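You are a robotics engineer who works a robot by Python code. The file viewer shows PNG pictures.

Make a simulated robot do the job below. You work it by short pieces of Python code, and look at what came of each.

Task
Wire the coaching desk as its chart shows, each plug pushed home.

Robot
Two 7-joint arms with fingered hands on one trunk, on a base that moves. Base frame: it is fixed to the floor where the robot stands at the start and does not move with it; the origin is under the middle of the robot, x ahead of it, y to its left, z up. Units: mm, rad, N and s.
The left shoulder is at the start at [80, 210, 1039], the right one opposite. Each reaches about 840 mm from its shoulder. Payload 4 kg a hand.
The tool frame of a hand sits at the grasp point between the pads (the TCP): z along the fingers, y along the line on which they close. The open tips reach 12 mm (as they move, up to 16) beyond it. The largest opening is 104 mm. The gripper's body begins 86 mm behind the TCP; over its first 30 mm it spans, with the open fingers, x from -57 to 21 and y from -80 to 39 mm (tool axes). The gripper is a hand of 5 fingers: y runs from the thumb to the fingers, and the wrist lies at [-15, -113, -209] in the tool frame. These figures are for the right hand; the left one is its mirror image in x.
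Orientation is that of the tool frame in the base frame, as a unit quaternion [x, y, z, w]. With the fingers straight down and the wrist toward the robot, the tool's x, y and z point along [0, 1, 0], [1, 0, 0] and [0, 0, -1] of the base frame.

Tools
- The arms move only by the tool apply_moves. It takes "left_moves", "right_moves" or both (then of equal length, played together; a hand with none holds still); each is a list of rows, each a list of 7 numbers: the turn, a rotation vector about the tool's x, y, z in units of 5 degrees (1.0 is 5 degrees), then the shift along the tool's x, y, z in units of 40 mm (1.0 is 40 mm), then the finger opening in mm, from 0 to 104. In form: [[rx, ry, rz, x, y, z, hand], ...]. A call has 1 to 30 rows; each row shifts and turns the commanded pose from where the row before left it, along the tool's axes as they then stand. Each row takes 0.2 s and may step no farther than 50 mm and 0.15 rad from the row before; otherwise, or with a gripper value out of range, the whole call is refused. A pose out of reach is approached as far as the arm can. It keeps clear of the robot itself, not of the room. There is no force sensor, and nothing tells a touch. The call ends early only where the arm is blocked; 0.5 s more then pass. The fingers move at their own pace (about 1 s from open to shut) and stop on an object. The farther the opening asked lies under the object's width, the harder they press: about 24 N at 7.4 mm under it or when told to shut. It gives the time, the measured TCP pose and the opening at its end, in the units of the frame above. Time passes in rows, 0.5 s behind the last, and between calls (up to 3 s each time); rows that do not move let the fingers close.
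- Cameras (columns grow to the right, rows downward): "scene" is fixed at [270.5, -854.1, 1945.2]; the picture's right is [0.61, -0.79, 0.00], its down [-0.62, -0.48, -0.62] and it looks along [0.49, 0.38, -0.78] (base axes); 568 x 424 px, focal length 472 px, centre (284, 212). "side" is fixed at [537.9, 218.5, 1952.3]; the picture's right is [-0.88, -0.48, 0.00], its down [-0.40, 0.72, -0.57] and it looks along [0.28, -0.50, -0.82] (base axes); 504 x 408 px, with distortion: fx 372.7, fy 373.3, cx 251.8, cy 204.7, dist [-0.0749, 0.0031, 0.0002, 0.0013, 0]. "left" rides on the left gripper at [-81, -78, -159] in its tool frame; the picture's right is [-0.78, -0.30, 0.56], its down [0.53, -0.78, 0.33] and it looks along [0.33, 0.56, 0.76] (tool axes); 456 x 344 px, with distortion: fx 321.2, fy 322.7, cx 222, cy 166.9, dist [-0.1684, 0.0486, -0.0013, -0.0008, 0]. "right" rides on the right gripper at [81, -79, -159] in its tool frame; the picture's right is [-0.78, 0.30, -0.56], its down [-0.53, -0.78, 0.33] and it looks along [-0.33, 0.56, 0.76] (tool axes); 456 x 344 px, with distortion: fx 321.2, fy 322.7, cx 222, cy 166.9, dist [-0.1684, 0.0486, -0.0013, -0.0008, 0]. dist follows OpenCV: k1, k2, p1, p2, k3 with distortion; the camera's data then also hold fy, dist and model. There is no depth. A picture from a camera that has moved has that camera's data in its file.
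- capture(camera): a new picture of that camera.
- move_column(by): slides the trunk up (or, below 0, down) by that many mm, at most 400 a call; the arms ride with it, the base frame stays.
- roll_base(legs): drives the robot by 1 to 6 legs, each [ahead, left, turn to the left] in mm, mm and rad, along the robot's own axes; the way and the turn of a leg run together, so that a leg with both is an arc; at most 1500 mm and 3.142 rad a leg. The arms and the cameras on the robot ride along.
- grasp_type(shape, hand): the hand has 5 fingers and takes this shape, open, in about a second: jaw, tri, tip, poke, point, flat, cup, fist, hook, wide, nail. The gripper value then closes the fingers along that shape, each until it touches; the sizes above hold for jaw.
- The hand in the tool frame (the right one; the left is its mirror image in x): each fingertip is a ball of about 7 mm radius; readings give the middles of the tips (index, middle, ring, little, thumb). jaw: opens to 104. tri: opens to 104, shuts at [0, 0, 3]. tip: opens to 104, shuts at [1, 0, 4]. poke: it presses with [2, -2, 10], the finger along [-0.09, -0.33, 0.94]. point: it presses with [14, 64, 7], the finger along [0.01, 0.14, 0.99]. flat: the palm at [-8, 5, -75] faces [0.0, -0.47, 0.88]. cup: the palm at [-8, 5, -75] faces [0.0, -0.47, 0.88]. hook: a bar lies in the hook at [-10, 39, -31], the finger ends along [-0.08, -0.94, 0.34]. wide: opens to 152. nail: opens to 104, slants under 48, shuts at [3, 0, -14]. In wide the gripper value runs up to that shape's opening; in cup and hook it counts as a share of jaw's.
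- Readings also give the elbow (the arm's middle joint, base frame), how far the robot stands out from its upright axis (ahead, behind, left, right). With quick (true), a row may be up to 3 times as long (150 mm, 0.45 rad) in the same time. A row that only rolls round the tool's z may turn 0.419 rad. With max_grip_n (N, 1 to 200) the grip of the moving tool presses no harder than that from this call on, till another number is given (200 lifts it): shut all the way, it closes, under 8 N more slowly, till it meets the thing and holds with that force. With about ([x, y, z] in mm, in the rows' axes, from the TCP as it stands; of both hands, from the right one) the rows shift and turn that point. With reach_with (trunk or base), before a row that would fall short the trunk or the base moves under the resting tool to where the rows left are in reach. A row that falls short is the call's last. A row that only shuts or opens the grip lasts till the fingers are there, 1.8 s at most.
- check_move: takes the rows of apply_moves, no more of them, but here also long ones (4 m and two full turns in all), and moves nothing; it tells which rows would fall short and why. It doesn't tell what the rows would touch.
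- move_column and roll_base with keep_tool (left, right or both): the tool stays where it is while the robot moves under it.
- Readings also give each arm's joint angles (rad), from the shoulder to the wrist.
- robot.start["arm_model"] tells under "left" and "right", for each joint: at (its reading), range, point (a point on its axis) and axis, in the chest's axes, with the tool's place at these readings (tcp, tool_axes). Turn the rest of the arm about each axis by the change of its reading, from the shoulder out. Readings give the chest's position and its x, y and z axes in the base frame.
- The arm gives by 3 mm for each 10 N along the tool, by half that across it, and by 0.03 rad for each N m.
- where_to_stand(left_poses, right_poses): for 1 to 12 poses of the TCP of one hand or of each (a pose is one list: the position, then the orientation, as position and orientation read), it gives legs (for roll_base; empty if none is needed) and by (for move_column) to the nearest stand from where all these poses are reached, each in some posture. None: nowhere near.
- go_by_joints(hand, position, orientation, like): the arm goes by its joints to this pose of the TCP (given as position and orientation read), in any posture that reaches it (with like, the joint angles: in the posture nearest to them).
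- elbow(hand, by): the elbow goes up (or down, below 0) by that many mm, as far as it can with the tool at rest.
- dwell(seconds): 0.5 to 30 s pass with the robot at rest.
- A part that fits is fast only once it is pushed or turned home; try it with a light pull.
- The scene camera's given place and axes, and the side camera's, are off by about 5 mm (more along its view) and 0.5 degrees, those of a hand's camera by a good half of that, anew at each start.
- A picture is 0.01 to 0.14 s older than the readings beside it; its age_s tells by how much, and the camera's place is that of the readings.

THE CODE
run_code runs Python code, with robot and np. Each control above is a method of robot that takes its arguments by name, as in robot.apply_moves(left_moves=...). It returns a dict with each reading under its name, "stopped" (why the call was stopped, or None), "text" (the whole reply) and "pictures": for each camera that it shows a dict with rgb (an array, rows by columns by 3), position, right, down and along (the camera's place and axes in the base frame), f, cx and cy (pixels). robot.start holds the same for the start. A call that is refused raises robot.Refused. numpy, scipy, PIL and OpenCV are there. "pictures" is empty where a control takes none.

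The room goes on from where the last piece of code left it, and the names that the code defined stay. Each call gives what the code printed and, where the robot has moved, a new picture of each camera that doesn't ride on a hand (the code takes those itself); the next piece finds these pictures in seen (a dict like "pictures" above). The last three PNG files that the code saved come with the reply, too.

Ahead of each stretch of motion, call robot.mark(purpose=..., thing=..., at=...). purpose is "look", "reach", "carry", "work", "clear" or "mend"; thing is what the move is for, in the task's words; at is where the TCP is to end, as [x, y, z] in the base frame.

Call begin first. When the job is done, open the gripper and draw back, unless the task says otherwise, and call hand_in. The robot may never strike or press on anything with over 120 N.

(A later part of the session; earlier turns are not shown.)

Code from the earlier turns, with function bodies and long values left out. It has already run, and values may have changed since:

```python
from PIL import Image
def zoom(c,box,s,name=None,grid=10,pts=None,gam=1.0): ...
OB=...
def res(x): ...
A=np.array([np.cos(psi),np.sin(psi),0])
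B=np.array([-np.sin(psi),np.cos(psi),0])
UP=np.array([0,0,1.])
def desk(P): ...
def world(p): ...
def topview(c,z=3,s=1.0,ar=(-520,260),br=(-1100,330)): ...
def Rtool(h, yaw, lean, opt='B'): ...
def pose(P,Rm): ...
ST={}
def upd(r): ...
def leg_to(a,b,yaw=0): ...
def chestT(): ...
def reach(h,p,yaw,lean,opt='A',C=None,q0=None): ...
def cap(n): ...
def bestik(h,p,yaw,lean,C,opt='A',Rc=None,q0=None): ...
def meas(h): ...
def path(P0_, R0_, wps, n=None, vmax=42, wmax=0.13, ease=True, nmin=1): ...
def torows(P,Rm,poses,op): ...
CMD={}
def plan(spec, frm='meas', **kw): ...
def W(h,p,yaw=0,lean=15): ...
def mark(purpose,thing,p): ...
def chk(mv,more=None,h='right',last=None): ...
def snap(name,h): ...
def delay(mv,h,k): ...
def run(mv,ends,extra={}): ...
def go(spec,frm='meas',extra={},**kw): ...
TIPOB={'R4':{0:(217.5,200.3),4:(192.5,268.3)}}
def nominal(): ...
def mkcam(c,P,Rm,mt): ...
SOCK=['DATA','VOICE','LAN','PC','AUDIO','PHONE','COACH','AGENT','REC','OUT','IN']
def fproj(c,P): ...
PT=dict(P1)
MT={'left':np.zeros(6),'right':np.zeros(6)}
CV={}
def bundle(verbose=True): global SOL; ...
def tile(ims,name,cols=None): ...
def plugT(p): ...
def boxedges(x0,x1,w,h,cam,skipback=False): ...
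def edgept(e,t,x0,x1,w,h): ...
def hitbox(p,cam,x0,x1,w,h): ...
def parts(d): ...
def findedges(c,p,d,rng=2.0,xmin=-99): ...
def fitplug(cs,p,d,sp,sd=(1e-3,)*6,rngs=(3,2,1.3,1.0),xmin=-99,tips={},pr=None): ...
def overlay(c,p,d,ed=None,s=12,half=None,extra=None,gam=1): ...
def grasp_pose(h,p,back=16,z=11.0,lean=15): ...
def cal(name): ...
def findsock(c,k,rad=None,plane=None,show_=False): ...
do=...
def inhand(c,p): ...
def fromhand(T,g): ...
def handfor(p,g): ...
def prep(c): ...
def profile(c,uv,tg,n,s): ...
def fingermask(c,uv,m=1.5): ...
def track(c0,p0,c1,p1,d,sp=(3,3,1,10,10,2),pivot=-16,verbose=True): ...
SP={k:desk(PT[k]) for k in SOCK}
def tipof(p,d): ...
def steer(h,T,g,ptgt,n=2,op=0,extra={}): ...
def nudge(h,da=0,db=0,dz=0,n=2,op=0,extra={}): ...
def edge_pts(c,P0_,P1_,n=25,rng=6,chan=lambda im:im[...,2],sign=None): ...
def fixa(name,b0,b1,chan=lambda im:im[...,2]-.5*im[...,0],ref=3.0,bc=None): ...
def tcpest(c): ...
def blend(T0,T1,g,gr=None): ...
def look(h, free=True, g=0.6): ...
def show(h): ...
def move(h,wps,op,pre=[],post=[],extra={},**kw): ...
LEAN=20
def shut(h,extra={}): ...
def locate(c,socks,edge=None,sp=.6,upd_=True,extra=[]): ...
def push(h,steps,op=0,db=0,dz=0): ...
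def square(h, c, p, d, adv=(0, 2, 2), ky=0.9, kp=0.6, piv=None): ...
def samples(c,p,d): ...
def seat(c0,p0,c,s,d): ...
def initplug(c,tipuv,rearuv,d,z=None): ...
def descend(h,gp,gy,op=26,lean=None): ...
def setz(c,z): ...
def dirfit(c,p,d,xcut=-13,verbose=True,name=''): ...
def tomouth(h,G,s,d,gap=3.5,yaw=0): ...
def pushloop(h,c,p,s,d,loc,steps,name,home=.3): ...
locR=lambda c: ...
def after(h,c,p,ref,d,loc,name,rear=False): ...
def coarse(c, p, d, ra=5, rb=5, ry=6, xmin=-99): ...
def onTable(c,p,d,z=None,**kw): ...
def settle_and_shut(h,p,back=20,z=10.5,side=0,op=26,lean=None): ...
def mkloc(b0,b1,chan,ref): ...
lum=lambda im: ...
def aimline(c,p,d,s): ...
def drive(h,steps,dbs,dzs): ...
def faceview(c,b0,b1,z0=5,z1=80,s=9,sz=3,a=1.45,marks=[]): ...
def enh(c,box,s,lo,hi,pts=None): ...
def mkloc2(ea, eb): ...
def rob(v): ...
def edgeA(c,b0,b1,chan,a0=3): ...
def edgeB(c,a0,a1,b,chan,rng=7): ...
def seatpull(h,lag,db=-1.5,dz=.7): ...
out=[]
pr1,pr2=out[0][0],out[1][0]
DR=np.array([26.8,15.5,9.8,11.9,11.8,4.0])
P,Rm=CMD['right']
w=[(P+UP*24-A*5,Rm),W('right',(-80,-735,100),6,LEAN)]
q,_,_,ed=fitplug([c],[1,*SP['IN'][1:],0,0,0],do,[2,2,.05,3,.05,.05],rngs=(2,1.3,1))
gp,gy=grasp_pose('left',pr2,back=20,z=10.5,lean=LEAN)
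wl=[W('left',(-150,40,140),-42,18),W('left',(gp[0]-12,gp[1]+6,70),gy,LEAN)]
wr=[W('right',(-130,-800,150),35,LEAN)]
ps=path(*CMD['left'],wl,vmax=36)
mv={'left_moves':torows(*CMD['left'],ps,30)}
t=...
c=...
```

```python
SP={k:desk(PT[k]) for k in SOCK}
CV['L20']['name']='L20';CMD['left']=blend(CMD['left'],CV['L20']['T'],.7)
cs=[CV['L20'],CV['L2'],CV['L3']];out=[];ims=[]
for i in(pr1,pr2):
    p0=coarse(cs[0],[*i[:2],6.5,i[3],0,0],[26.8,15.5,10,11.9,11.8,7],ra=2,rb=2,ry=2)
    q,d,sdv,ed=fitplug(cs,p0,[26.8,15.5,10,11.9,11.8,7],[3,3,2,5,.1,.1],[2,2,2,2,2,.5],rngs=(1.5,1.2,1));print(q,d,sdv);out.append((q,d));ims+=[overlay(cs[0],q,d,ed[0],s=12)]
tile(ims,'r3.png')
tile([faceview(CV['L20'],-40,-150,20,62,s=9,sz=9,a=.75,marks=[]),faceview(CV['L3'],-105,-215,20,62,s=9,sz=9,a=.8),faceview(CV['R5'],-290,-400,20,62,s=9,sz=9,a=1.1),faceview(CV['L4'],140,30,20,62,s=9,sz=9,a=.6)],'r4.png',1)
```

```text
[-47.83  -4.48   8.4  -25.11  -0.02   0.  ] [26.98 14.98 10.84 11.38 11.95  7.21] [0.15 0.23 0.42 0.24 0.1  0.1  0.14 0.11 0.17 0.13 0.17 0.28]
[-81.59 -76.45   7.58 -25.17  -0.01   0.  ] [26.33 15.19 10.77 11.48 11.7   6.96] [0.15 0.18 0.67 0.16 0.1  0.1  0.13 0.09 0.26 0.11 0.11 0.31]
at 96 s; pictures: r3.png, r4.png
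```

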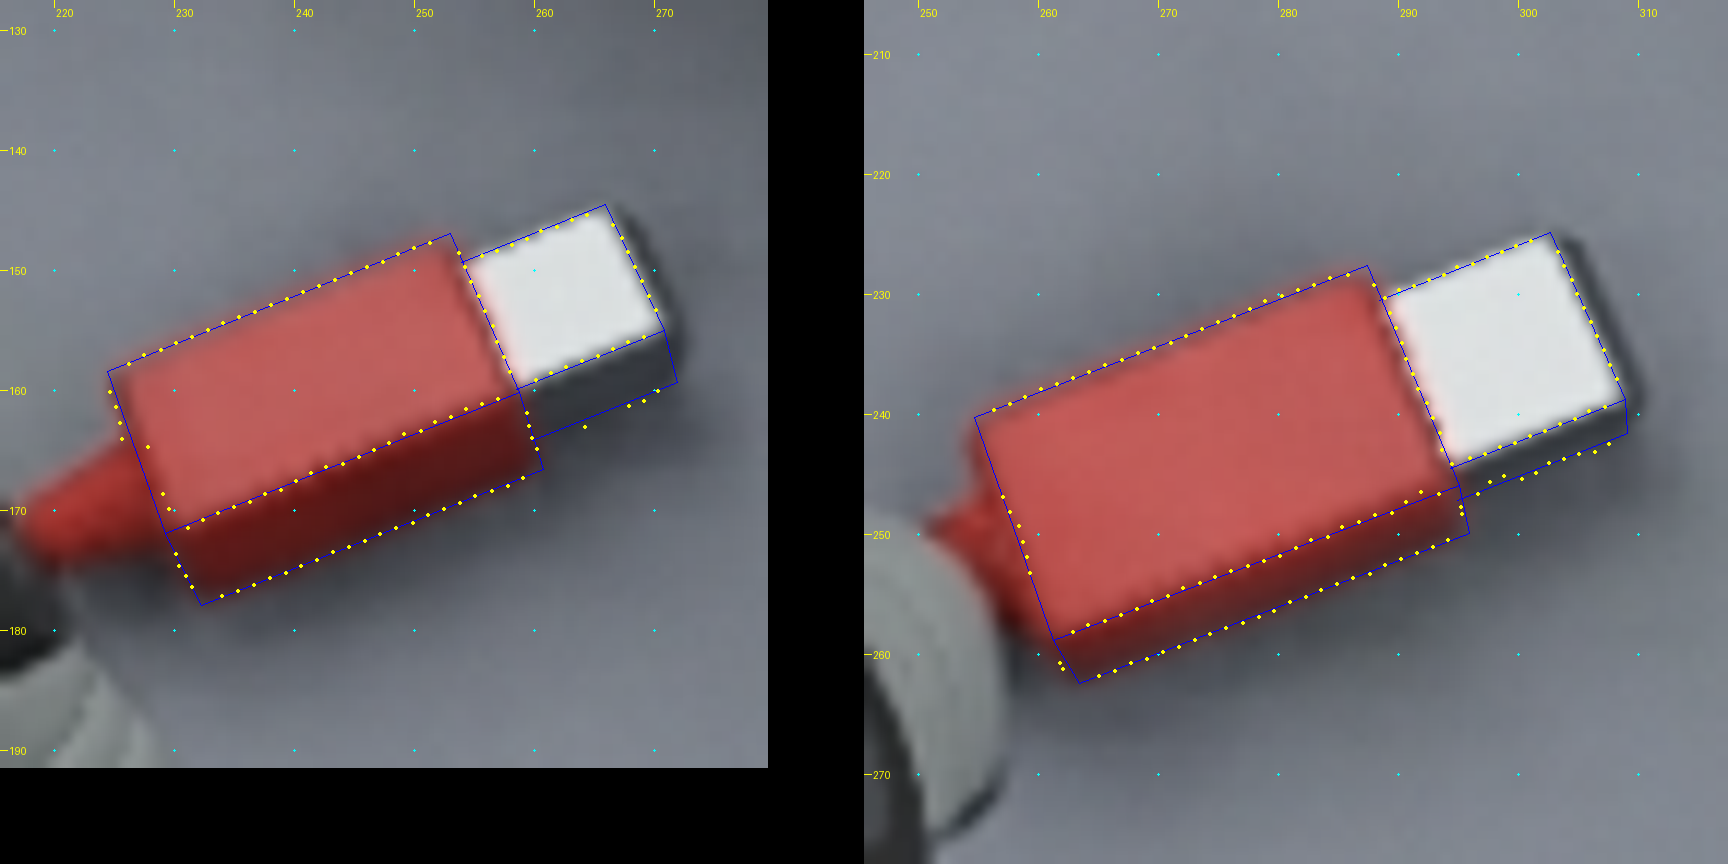

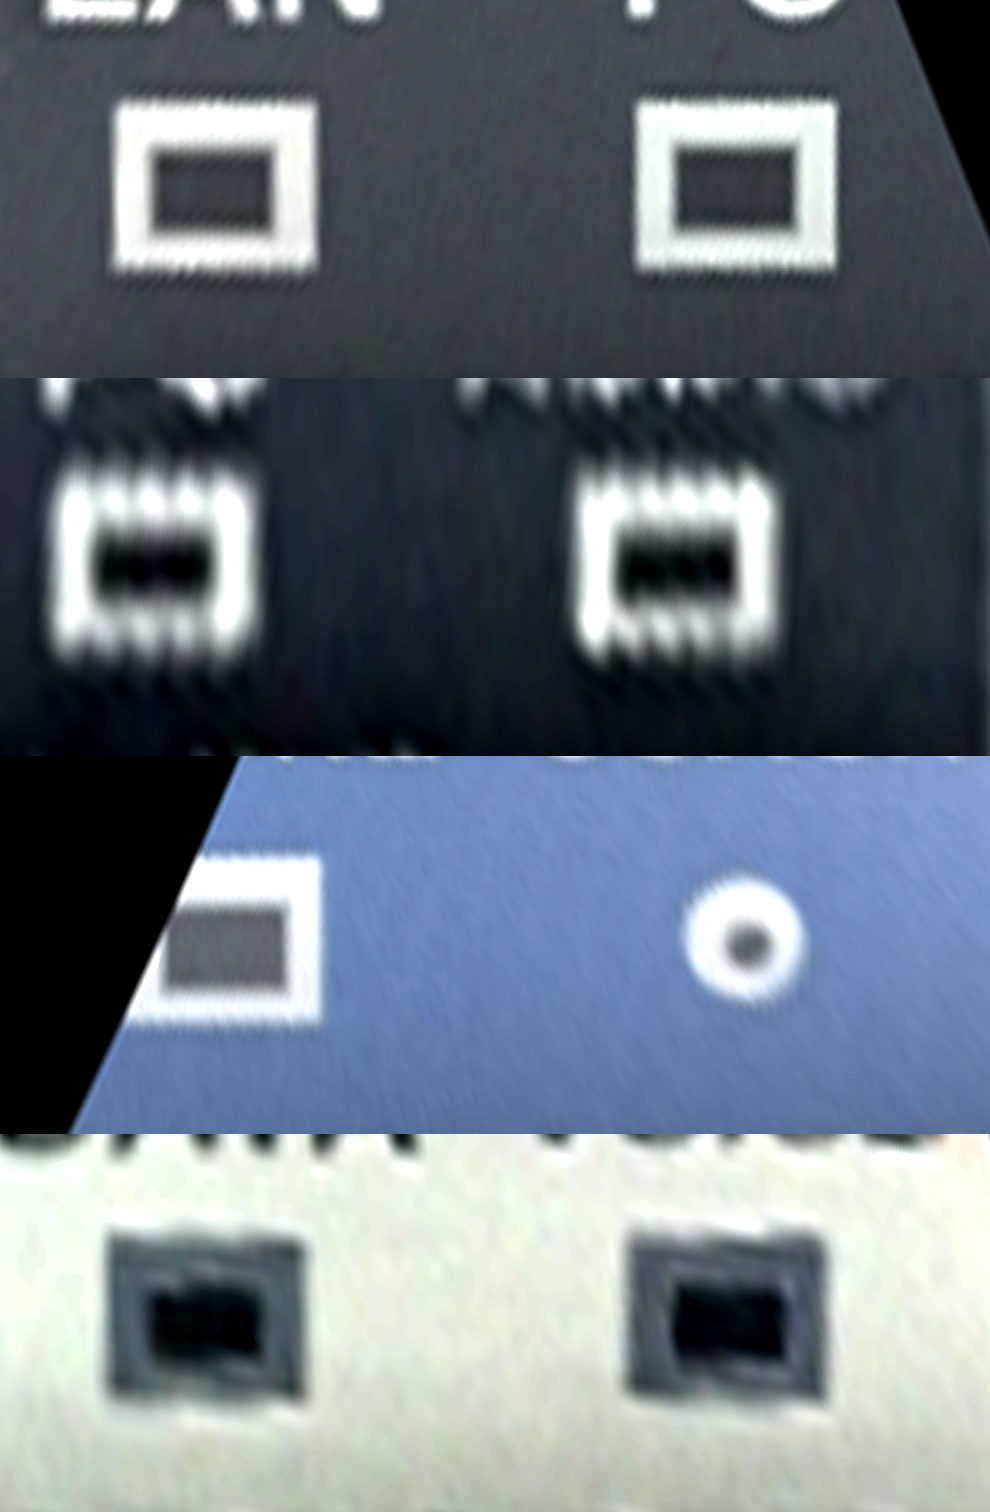

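```python
ZP=7.0;DR=np.array([26.7,15.2,10.8,11.45,11.8,7.3]);NOSE=13.0
pr2,ed=onTable(CV['L20'],out[1][0],DR,ra=1.5,rb=1.5,ry=2);pr1,ed=onTable(CV['L20'],out[0][0],DR,ra=1.5,rb=1.5,ry=2)
gp,gy=grasp_pose('left',pr2,back=19.5,z=10.5,lean=LEAN)
mark('reach','red lead, first plug',gp)
ps=[W('left',(gp[0]-7,gp[1]+3,55),gy,LEAN),W('left',(gp[0]-2,gp[1]+1,36),gy,LEAN),W('left',(gp[0],gp[1],22),gy,LEAN),W('left',(gp[0],gp[1],17),gy,LEAN)]
r=run({'left_moves':torows(*CMD['left'],ps,30)},{'left':ps[-1]})
c=look('left',g=.5);c=locate(c,['LAN','PC','VOICE'],upd_=False);CMD['left']=blend(CMD['left'],c['T'],.6)
p,ed=onTable(c,pr2,DR,ra=3,rb=3,ry=4)
tile([overlay(c,p,DR,ed,s=9),zoom(c,(126,0,456,300),3,grid=20)],'r5.png')
```

```text
on desk [-81.41 -76.3    7.   -25.23  -0.    -0.01] in hand [-11.41  -2.45  71.83]
  on desk [-47.37  -3.7    7.   -25.34  -0.    -0.01] in hand [-12.86  77.72  72.79]
L21 read [-100.03  -70.08   16.86] minus aim [ 0.11 -2.6  -0.14] [-0.05  0.18  0.4 ] open 28.9
  locate [ 0.32  0.07 -0.12] [-0.05  0.01  0.05] n 3 0 res [ 0.06  0.05  0.03 -0.23 -0.06  0.26] -> [-99.76 -68.7   16.81]
  on desk [-81.43 -76.27   6.99 -25.29  -0.01  -0.01] in hand [-15.28   0.9   15.98]
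at 98 s; pictures: scene, side, r5.png
```

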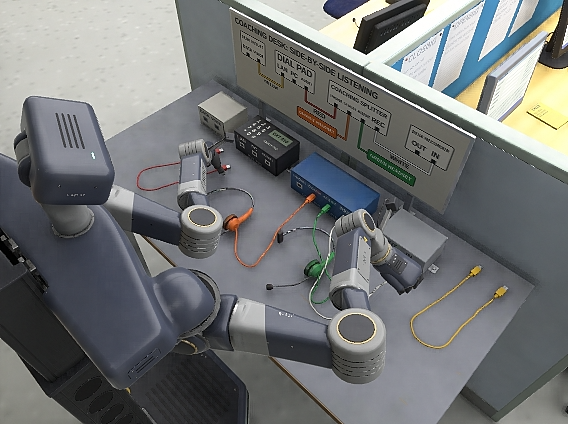

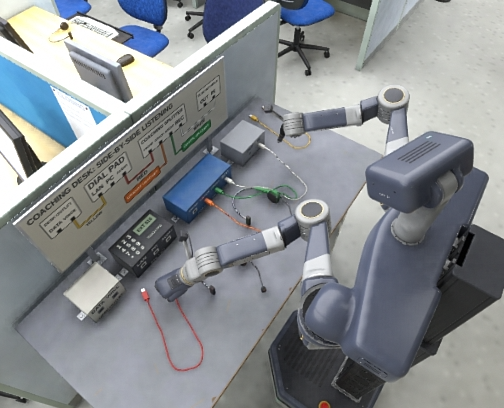

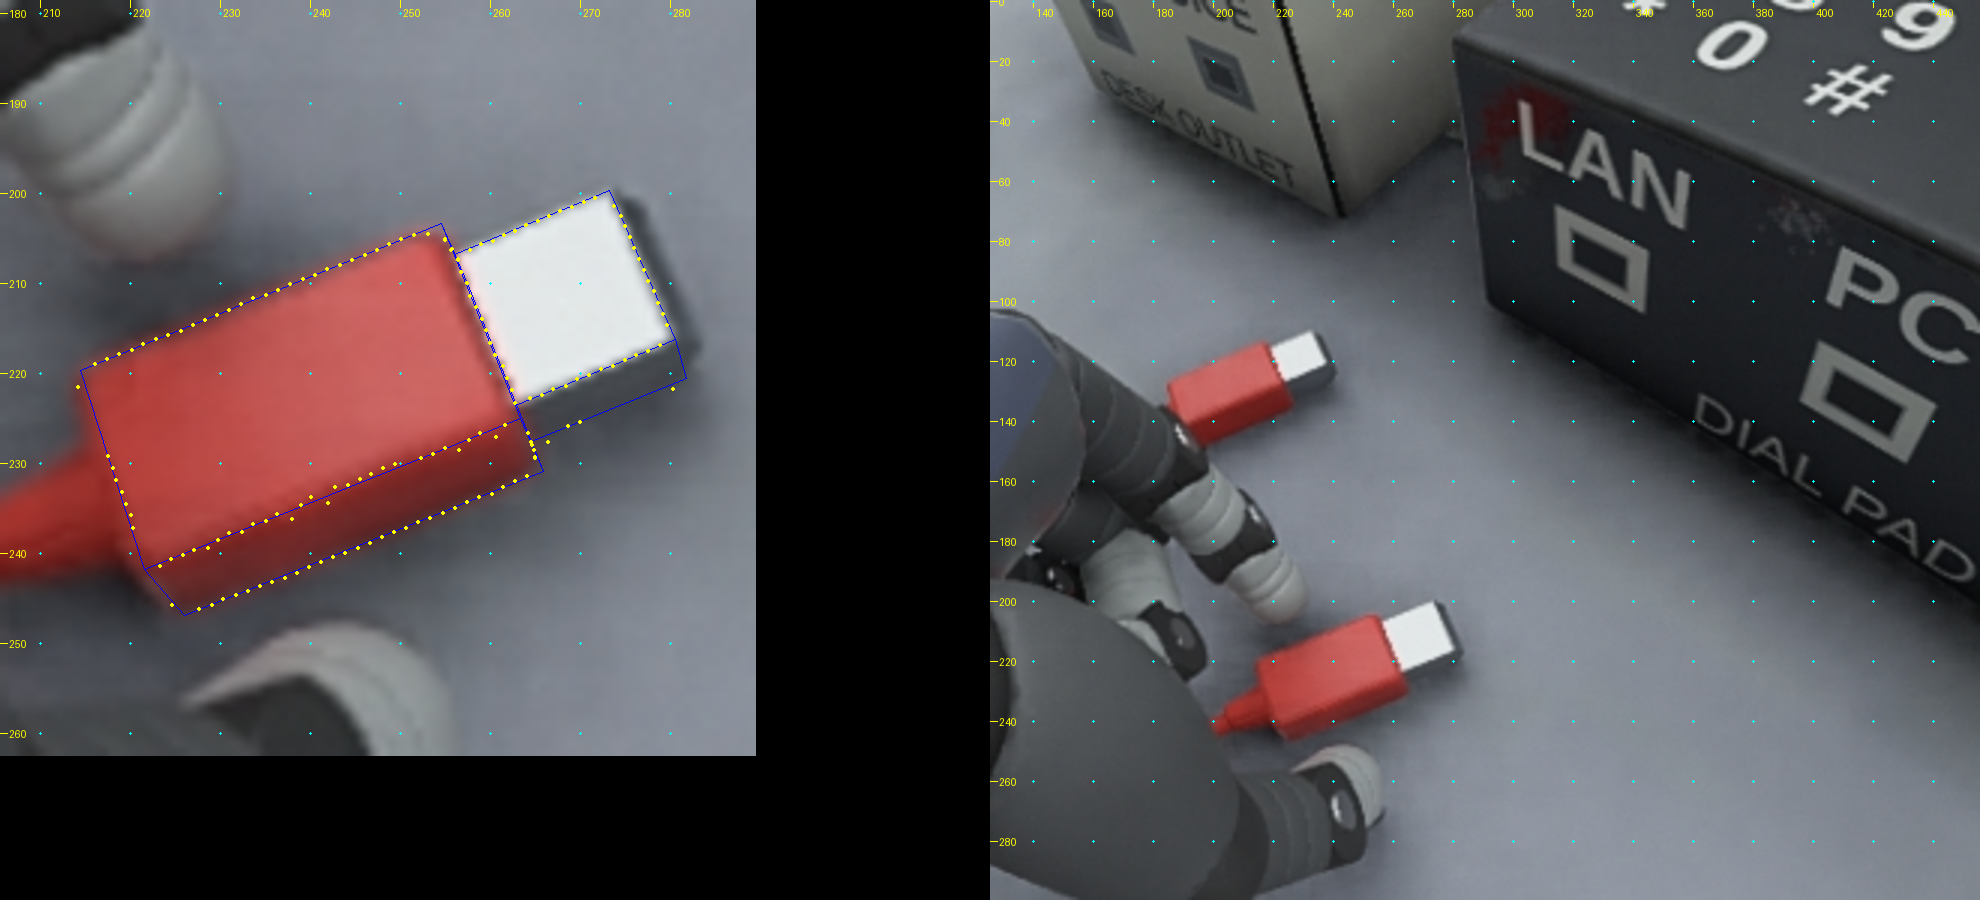

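```python
def settle_and_shut(h,p,back=20,z=10.5,side=0,op=26,lean=None):
    lean=lean or LEAN
    gp,gy=grasp_pose(h,p,back=back,z=z,lean=lean);T=W(h,gp,gy,lean);T=(T[0]+T[1][:,1]*side,T[1]);P,Rm=CMD[h]
    ps=[(T[0]+UP*max(2.5,(desk(P)[2]-z)*.55),T[1]),T,T,T]
    return run({h+'_moves':torows(P,Rm,ps,[op,op,0,0])},{h:T},dict(max_grip_n=45))
r=settle_and_shut('left',p,back=19.5,z=10.7,side=.8,op=30)
c=look('left',False);c=locate(c,['LAN','PC','VOICE'],upd_=False)
pq,ed=onTable(c,p,DR,ra=3,rb=3,ry=4);G=inhand(c,pq);cg1,pg1=c,pq;print(c['tips'][[0,4]])
im0=overlay(c,pq,DR,ed,s=9);im0.save('r6.png')
```

```text
L22 read [-100.5   -68.35   13.16] minus aim [-0.7  -1.64  2.46] [-0.13 -0.3   0.02] open 8.1
  locate [ 0.14  1.54 -0.42] [ 0.01  0.01 -0.02] n 3 0 res [ 0.04  0.02 -0.34 -0.01  0.24 -0.15] -> [-100.36  -66.8    12.75]
  on desk [-81.7  -77.09   6.98 -26.03  -0.    -0.01] in hand [-17.94  -1.33  12.79]
[[ -0.7  12.5   5.3]
 [  0.5 -15.5   2.3]]
at 99 s; pictures: scene, side, r6.png
```

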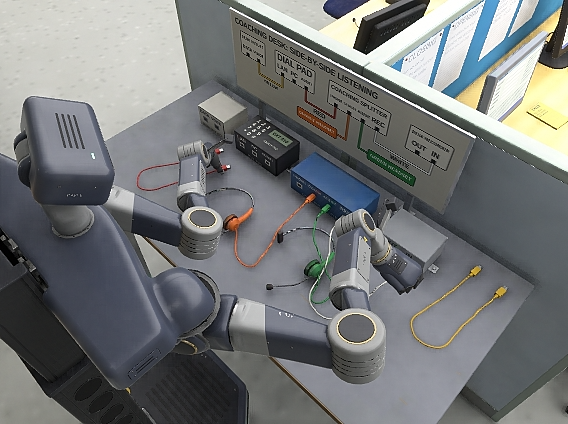

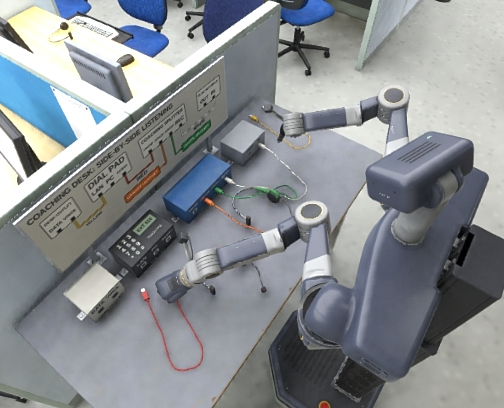

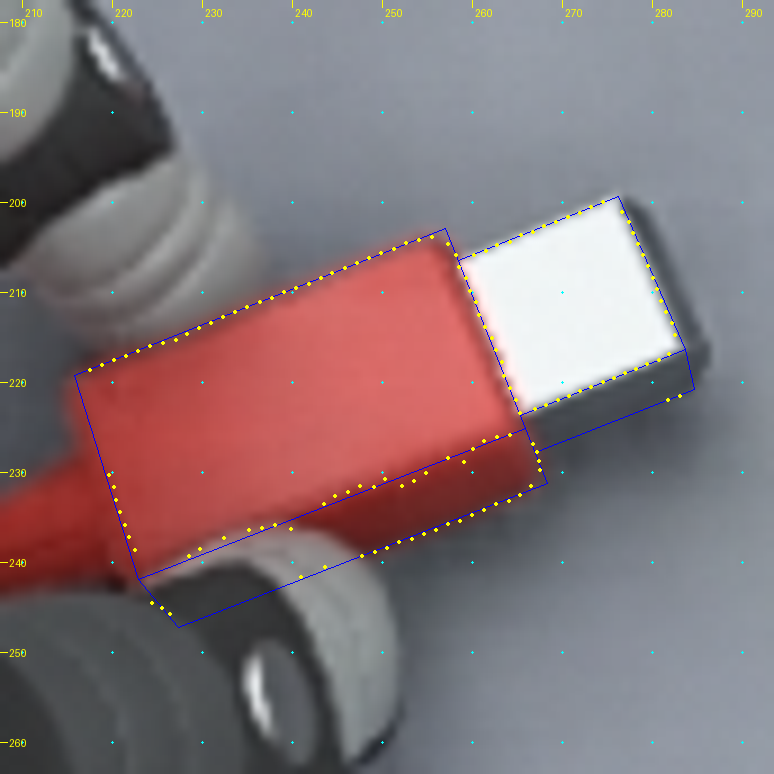

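```python
s=SP['PHONE'];tgt=handfor([s[0]-38,s[1],s[2],0,0,0],G);tp=desk(tgt[0]);print(tp)
mark('carry','red lead, first plug',tp)
P,Rm=CMD['left'];ps=[(P+UP*7,Rm),(P+UP*18,Rm)]
ps+=path(*ps[-1],[W('left',(-95,-90,90),-22,LEAN),W('left',(-80,-200,135),-11,LEAN),(tgt[0]+UP*35+B*14-A*5,tgt[1]),(tgt[0]+UP*4+B*1-A*1,tgt[1])],vmax=30)+[tgt]
rows=torows(P,Rm,ps,0);t=robot.check_move(left_moves=rows+torows(*tgt,[(tgt[0]+A*50,tgt[1])],0))['text'];print(t.split('\n')[0],len(rows))
if t.startswith('every'):
    r=run({'left_moves':rows},{'left':tgt});print(ST['left_joint angles'],desk(ST['left_elbow']))
    c=look('left',g=.4);c=locate(c,['PHONE','AUDIO'],(-285,-350));print(c['tips'][[0,4]])
    p,M=track(cg1,pg1,c,fromhand(c['T'],G),DR,sp=(3,3,.3,10,2,2));print(tipof(p,DR),s);dirfit(c,p,DR);dirfit(cg1,pg1,DR)
    tile([im0,overlay(c,p,DR,M,s=9)],'r7.png');zoom(c,(126,0,456,344),3,'r8.png',grid=20,pts=fproj(c,np.array([PT[k] for k in('PHONE','AUDIO','COACH')])))
```

```text
[ -58.26 -313.79   47.07]
every row is in reach 17
[-1.098, 1.319, 1.408, 0.953, -1.977, -1.382, 1.941] [-446.95 -396.85  241.85]
L23 read [ -57.8  -315.11   48.36] minus aim [ 0.46 -1.32  1.29] [-0.28 -0.12 -0.22] open 10.1
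  locate [ 0.2   0.51 -0.18] [ 0.   -0.03 -0.06] n 2 12 res [ 0.1  -0.2   0.37 -0.1 ] -> [ -57.87 -313.82   47.41]
[[ -0.6  11.7   3.6]
 [  0.1 -13.7   3.9]]
track [ -36.2  -315.58   41.93   -1.57    1.06   -1.17] sd [0.04 0.1  0.23 0.26 0.58 0.27] n 131 of 155 rms 0.69 pivot shift [ 0.39 -0.25 -0.02]
[ -24.76 -315.9    42.14] [   1.02 -314.85   41.31]
 given [-1.57  1.06] dirfit [-1.05 -0.24] [0.35 0.98] [(0, 13), (0, 15), (0, 15), (1, 9), (1, 15), (0, 12), (0, 13), (0, 12), (1, 12)]
 given [-26.03  -0.  ] dirfit [-25.52  -1.1 ] [0.64 1.65] [(0, 15), (0, 15), (0, 15), (1, 8), (1, 15), (0, 13), (0, 12), (1, 12)]
at 103 s; pictures: scene, side, r7.png, r8.png
```

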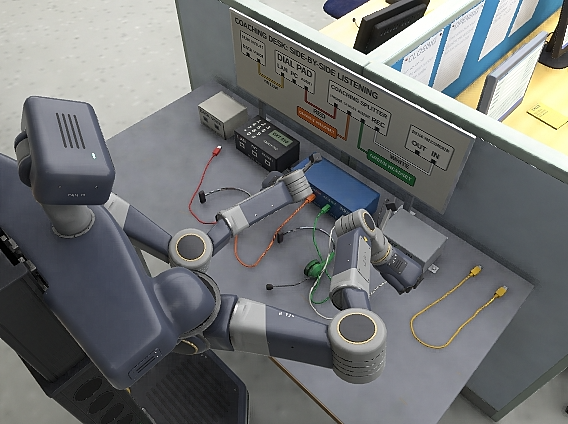

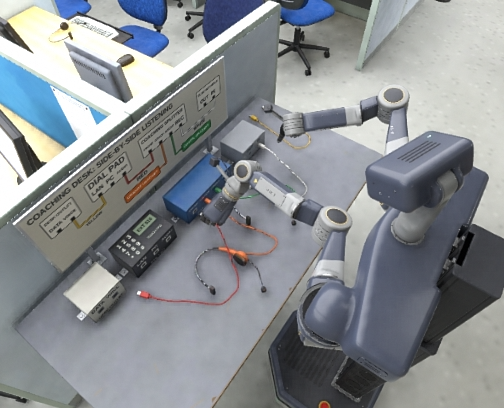

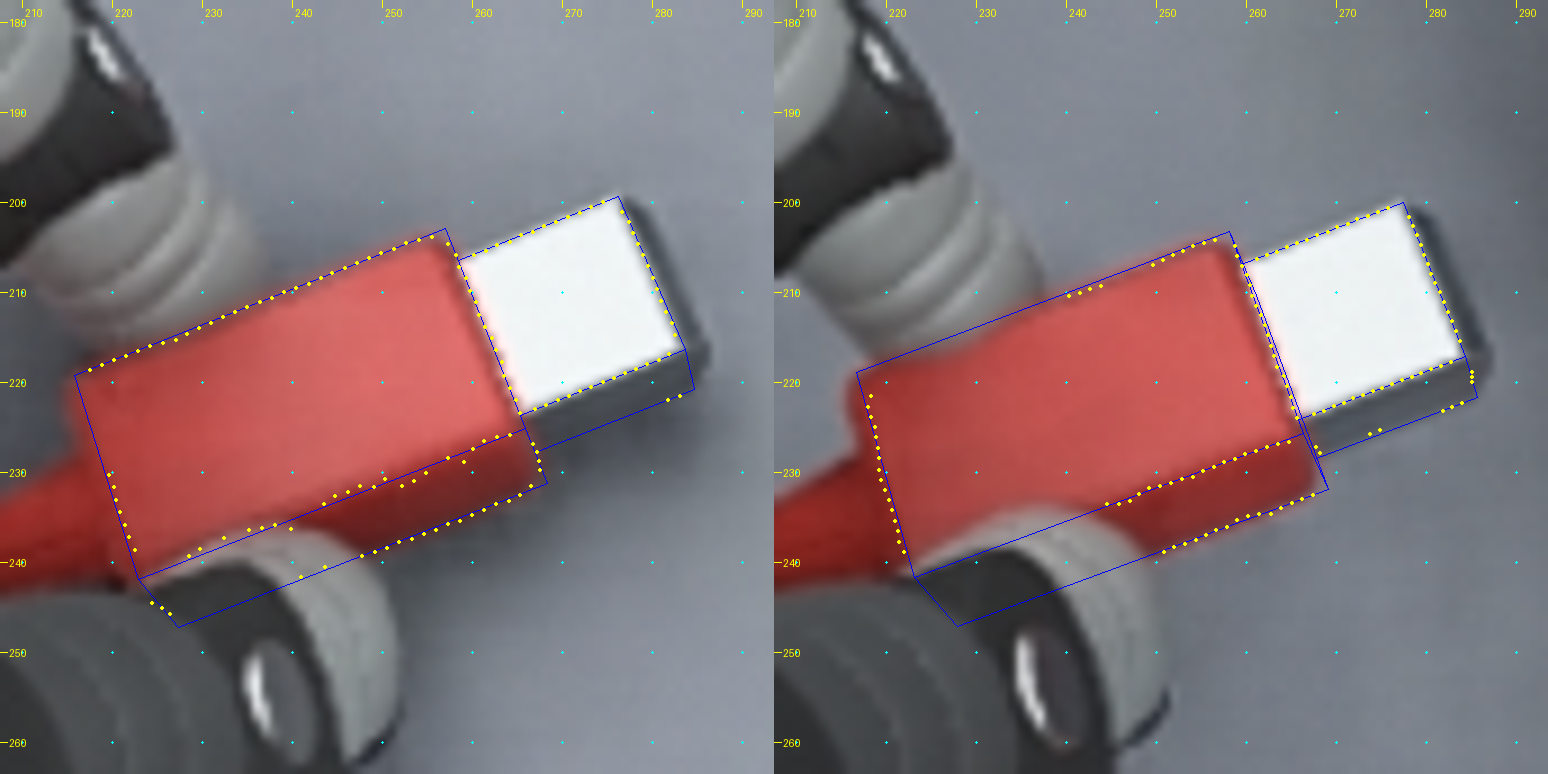

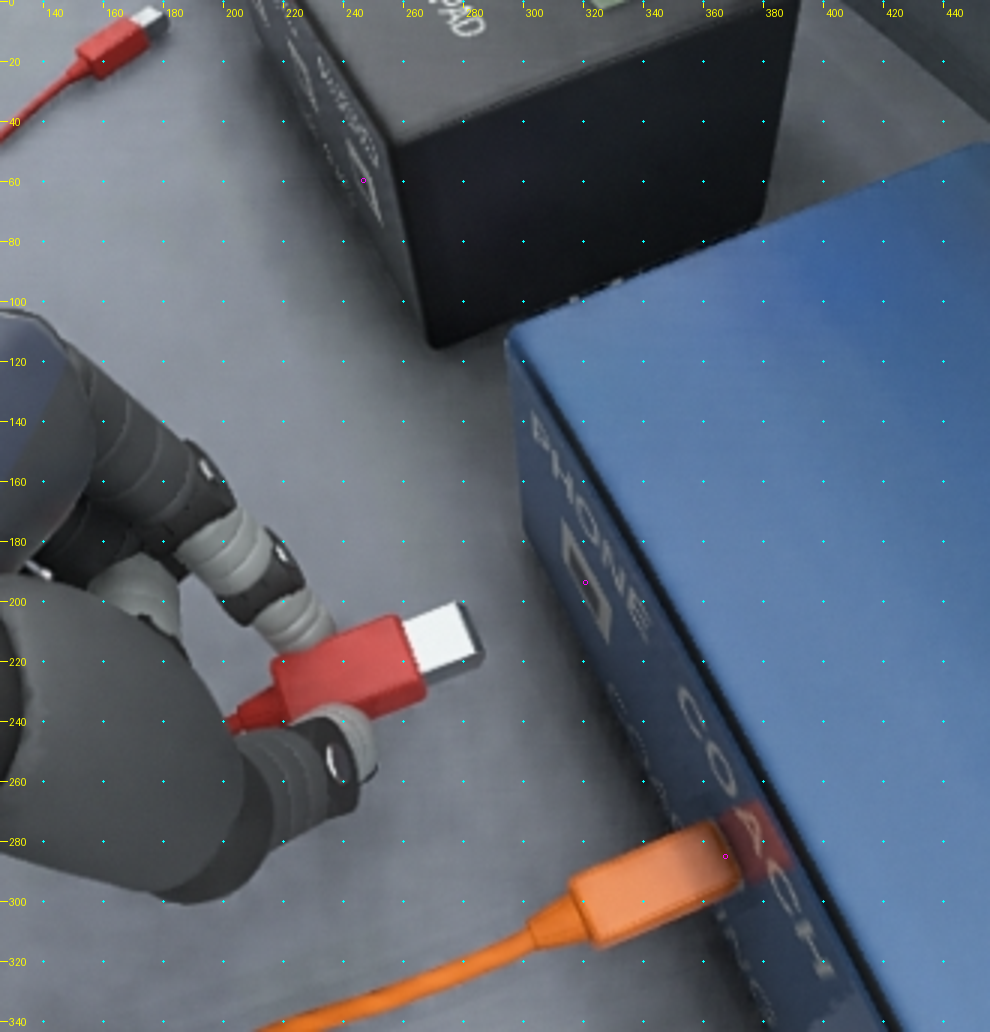

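```python
blu=lambda im:im[...,2]-.5*im[...,0]
ea=edgeA(c,-285,-365,blu);eb=edgeB(c,12,55,-277,blu);print(ea,eb)
locP=mkloc2((-285,-365,blu,ea[0]),(12,55,-277,blu,eb[0]))
G=inhand(c,p);cg2,pg2=c,p
tgt,ps=tomouth('left',G,s,DR,gap=4.7,yaw=.5);mark('carry','red lead, first plug',desk(tgt[0]))
r=run({'left_moves':torows(*CMD['left'],ps,0)},{'left':tgt})
c=look('left',g=.4);c=locP(c);print(findsock(c,'PHONE'))
p,M=track(cg2,pg2,c,fromhand(c['T'],G),DR,sp=(3,3,.1,10,1,1));print(tipof(p,DR),s)
def sockrect(k,w=13.5,h=9.3):
    s=SP[k];return np.array([world(s+[0,a*w/2,b*h/2]) for a,b in((1,1),(1,-1),(-1,-1),(-1,1),(1,1))])
overlay(c,p,DR,M,s=9,half=52,extra=[sockrect('PHONE',22.4,18.7)]).save('r9.png')
```

```text
(np.float64(3.156224265965365), np.float64(0.05422340509000833)) (np.float64(-279.14253469588925), np.float64(0.0545352863090063), 16)
L24 read [ -37.72 -314.58   47.53] minus aim [-0.97 -0.6   0.33] [0.12 0.18 0.24] open 10.1
  edges: shift -1.04 0.08 sd 0.04 0.06 -> [ -38.17 -314.14   47.34]
(array([291.35, 207.31]), array([-0.46,  0.97]), np.float64(0.2890642834515095))
track [ -16.57 -314.93   41.42    0.66    0.05    0.36] sd [0.03 0.06 0.14 0.19 0.4  0.24] n 152 of 156 rms 0.33 pivot shift [-0.    0.01 -0.03]
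[  -5.12 -314.8    41.43] [   1.02 -314.85   41.31]
at 104 s; pictures: scene, side, r9.png
```

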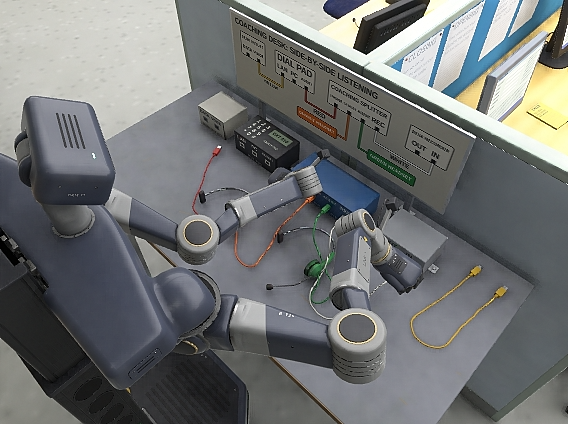

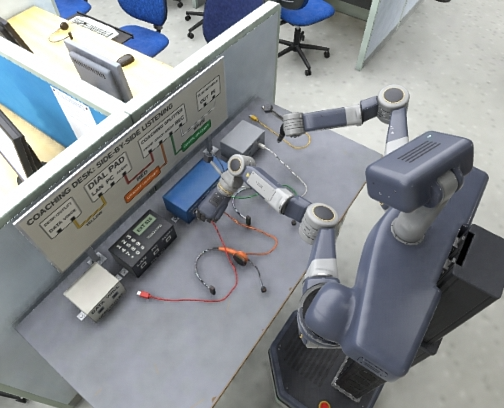

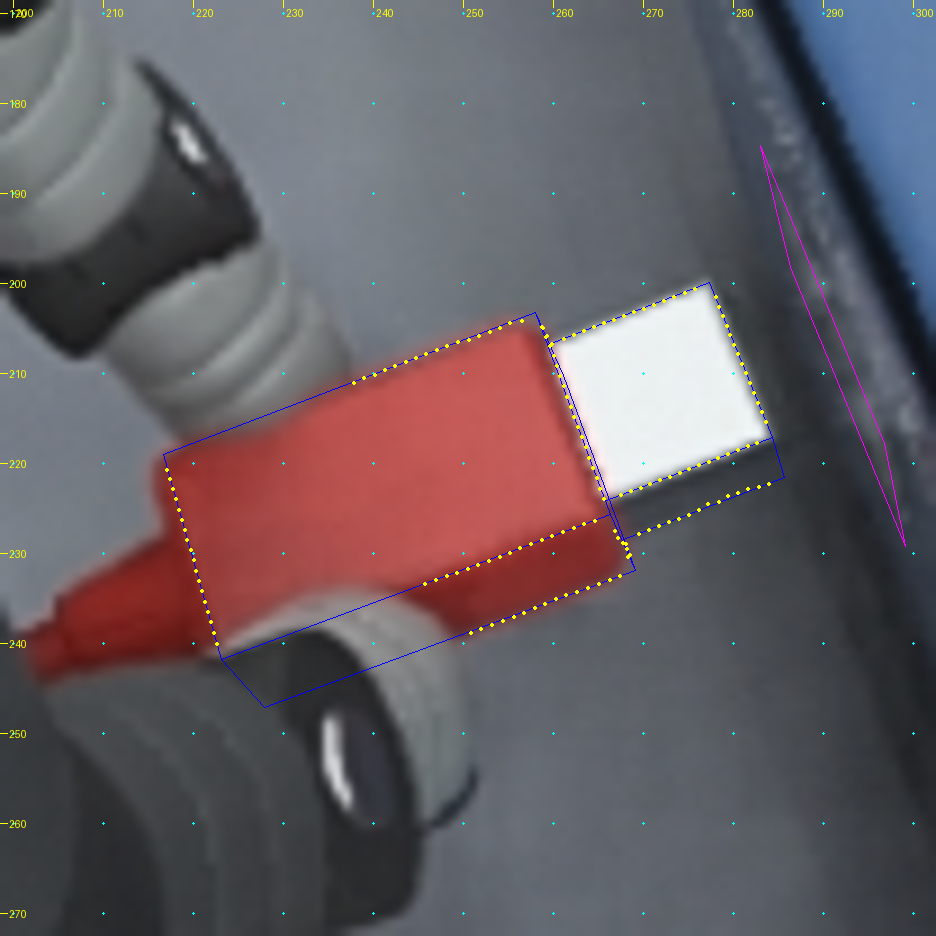

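```python
import inspect
print(p,s,CMD['left'],meas('left'))
```

```text
[ -16.57 -314.93   41.42    0.66    0.05    0.36] [   1.02 -314.85   41.31] (array([1010.66, -308.15,  897.79]), array([[-0.94,  0.06,  0.33],
       [ 0.07,  1.  , -0.  ],
       [-0.33,  0.02, -0.94]])) (array([1010.6, -308.8,  898.5]), array([[-0.94,  0.06,  0.33],
       [ 0.06,  1.  , -0.  ],
       [-0.33,  0.02, -0.94]]))
at 104 s; pictures: none, as the robot has not moved
```

```python
G=inhand(c,p);cg3,pg3=c,p
mark('work','red plug into splitter PHONE',desk(CMD['left'][0])+[24,0,0])
drive('left',[3,3,4],[0,0,0],[0,0,0])
c=look('left',False);c=locP(c);p0=fromhand(c['T'],G);print('expected',p0)
p,M=track(cg3,pg3,c,p0,DR,sp=(3,2,.5,10,3,1))
overlay(c,p,DR,M,s=8).save('ph_in1.png')
Image.fromarray(c['rgb']).resize((912,688),Image.BICUBIC).save('ph_in1_full.png')
```

```text
L25 read [ -27.87 -314.37   48.02] minus aim [-0.73 -0.14  0.68] [0.07 0.21 0.2 ] open 10.0
  edges: shift -0.57 0.75 sd 0.09 0.07 -> [ -28.44 -313.62   48.02]
expected [  -6.86 -314.33   42.02    0.86   -0.15    0.43]
track [  -8.09 -314.81   41.1    -1.5    -2.57    0.16] sd [0.05 0.12 0.27 0.23 0.48 0.26] n 132 of 155 rms 0.66 pivot shift [-1.22  0.17 -0.24]
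at 105 s; pictures: scene, side, ph_in1.png, ph_in1_full.png
```

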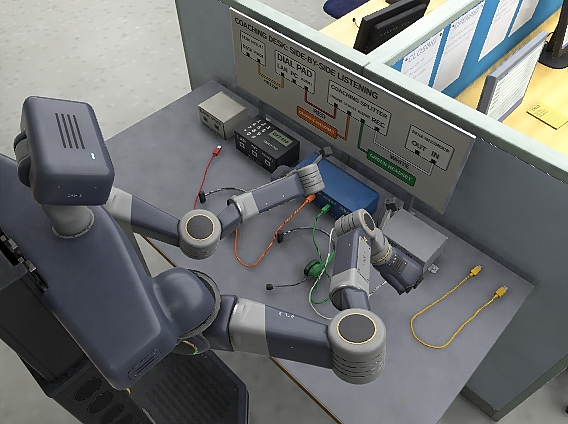

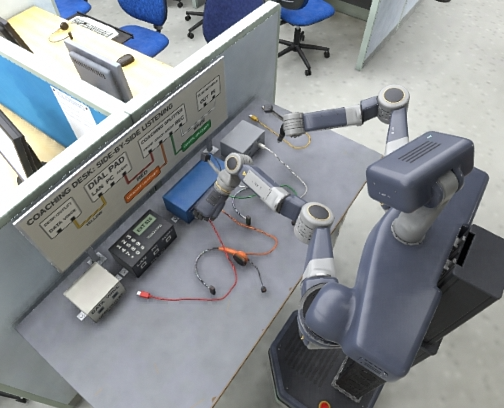

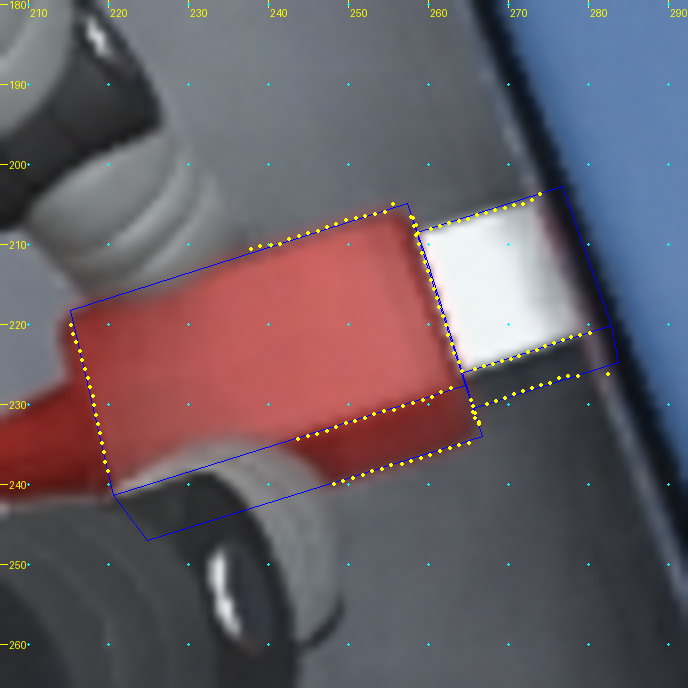

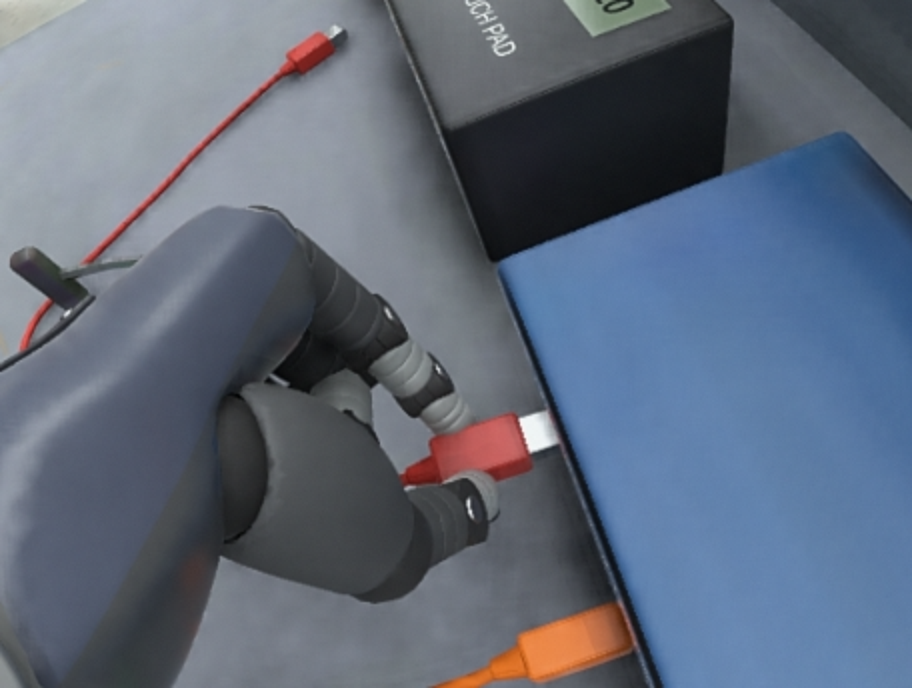

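```python
drive('left',[3,3,3,3,3],[-.2,-.5,-.9,-1.2,-1.4],[0,-.2,-.4,-.6,-.7])
c,p=after('left',c,[-2,-314.85,41.3,0,0,0],(cg3,pg3),DR,locP,'ph_in2.png')
```

```text
L26 read [ -17.68 -314.72   46.27] minus aim [-5.55  0.9  -0.37] [0.18 0.67 0.59] open 8.6
  edges: shift -0.4 0.42 sd 0.09 0.06 -> [ -18.08 -314.3    46.27]
   plug [   1.   -315.05   41.29   -1.86    0.16   -0.41] lag 5.9 in hand [-16.43  -1.98  10.75] [ -0.6  11.7   3.6   2.8 -12.8   2. ]
at 107 s; pictures: scene, side, ph_in2.png
```

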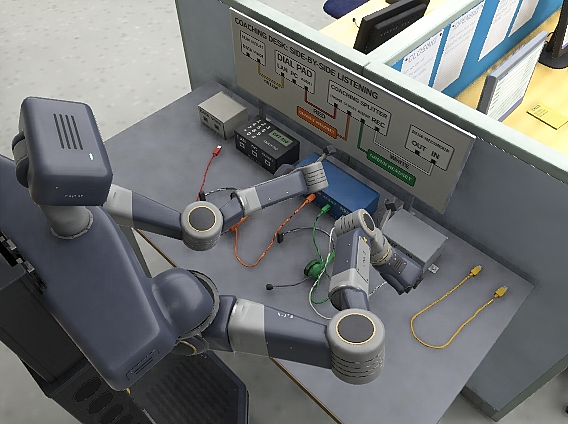

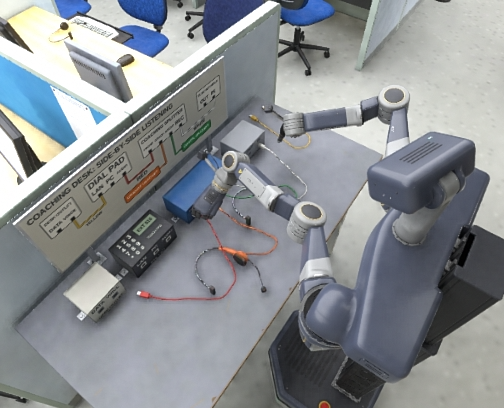

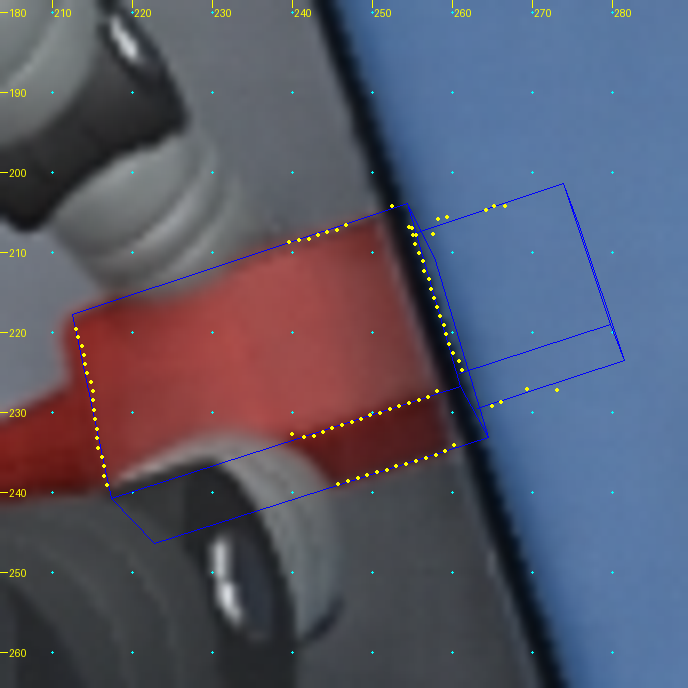

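```python
seatpull('left',5.9,db=+1.2)
c,p=after('left',c,[0.5,-314.85,41.3,0,0,0],(cg3,pg3),DR,locP,'ph_in3.png',rear=True)
```

```text
L27 read [ -20.25 -315.81   46.19] minus aim [ 0.78 -1.38 -1.15] [0.12 0.13 0.15] open 8.6
  edges: shift -0.48 1.0 sd 0.1 0.07 -> [ -20.73 -314.81   46.19]
   plug [   1.11 -315.44   41.27   -0.19   -0.03   -0.19] lag -0.3 in hand [-18.98  -1.85  11.76] [ -0.6  11.7   3.6  -1.2 -11.9   2. ]
at 108 s; pictures: scene, side, ph_in3.png
```

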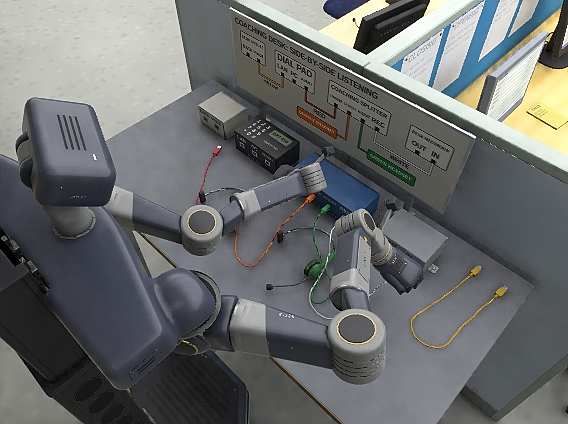

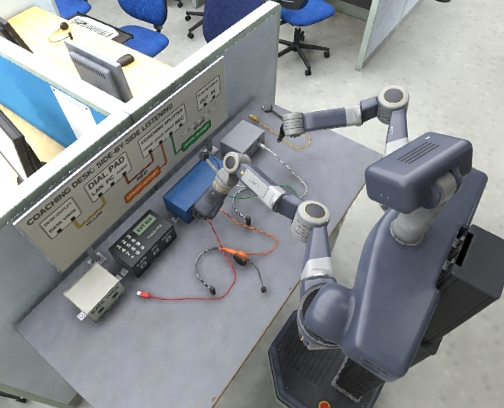

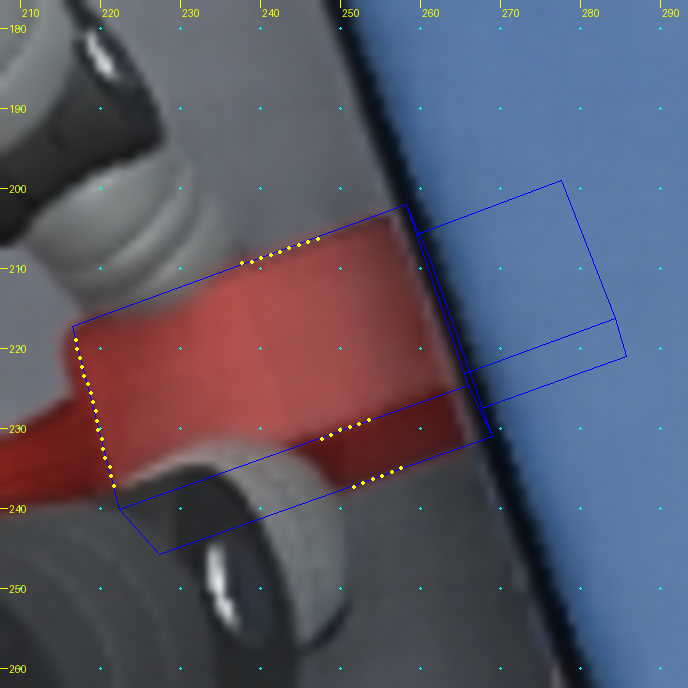

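```python
im1=zoom(c,(130,0,200,50),12)
im2=topview(c,z=7,s=3,ar=(-260,40),br=(-260,80))
tile([im1,im2],'red2_view.png')
print(c['rgb'].shape)
```

```text
(344, 456, 3)
at 108 s; pictures: none, as the robot has not moved
```

```python
import os,time
_cnt=[0]
def nm_(s):
    _cnt[0]+=1;return f'k{_cnt[0]:03d}_{s}.png'
tile([im1,im2],nm_('red2'))
print(os.getcwd())
```

```text
/workdir/runs/start0
at 108 s; pictures: none, as the robot has not moved
```

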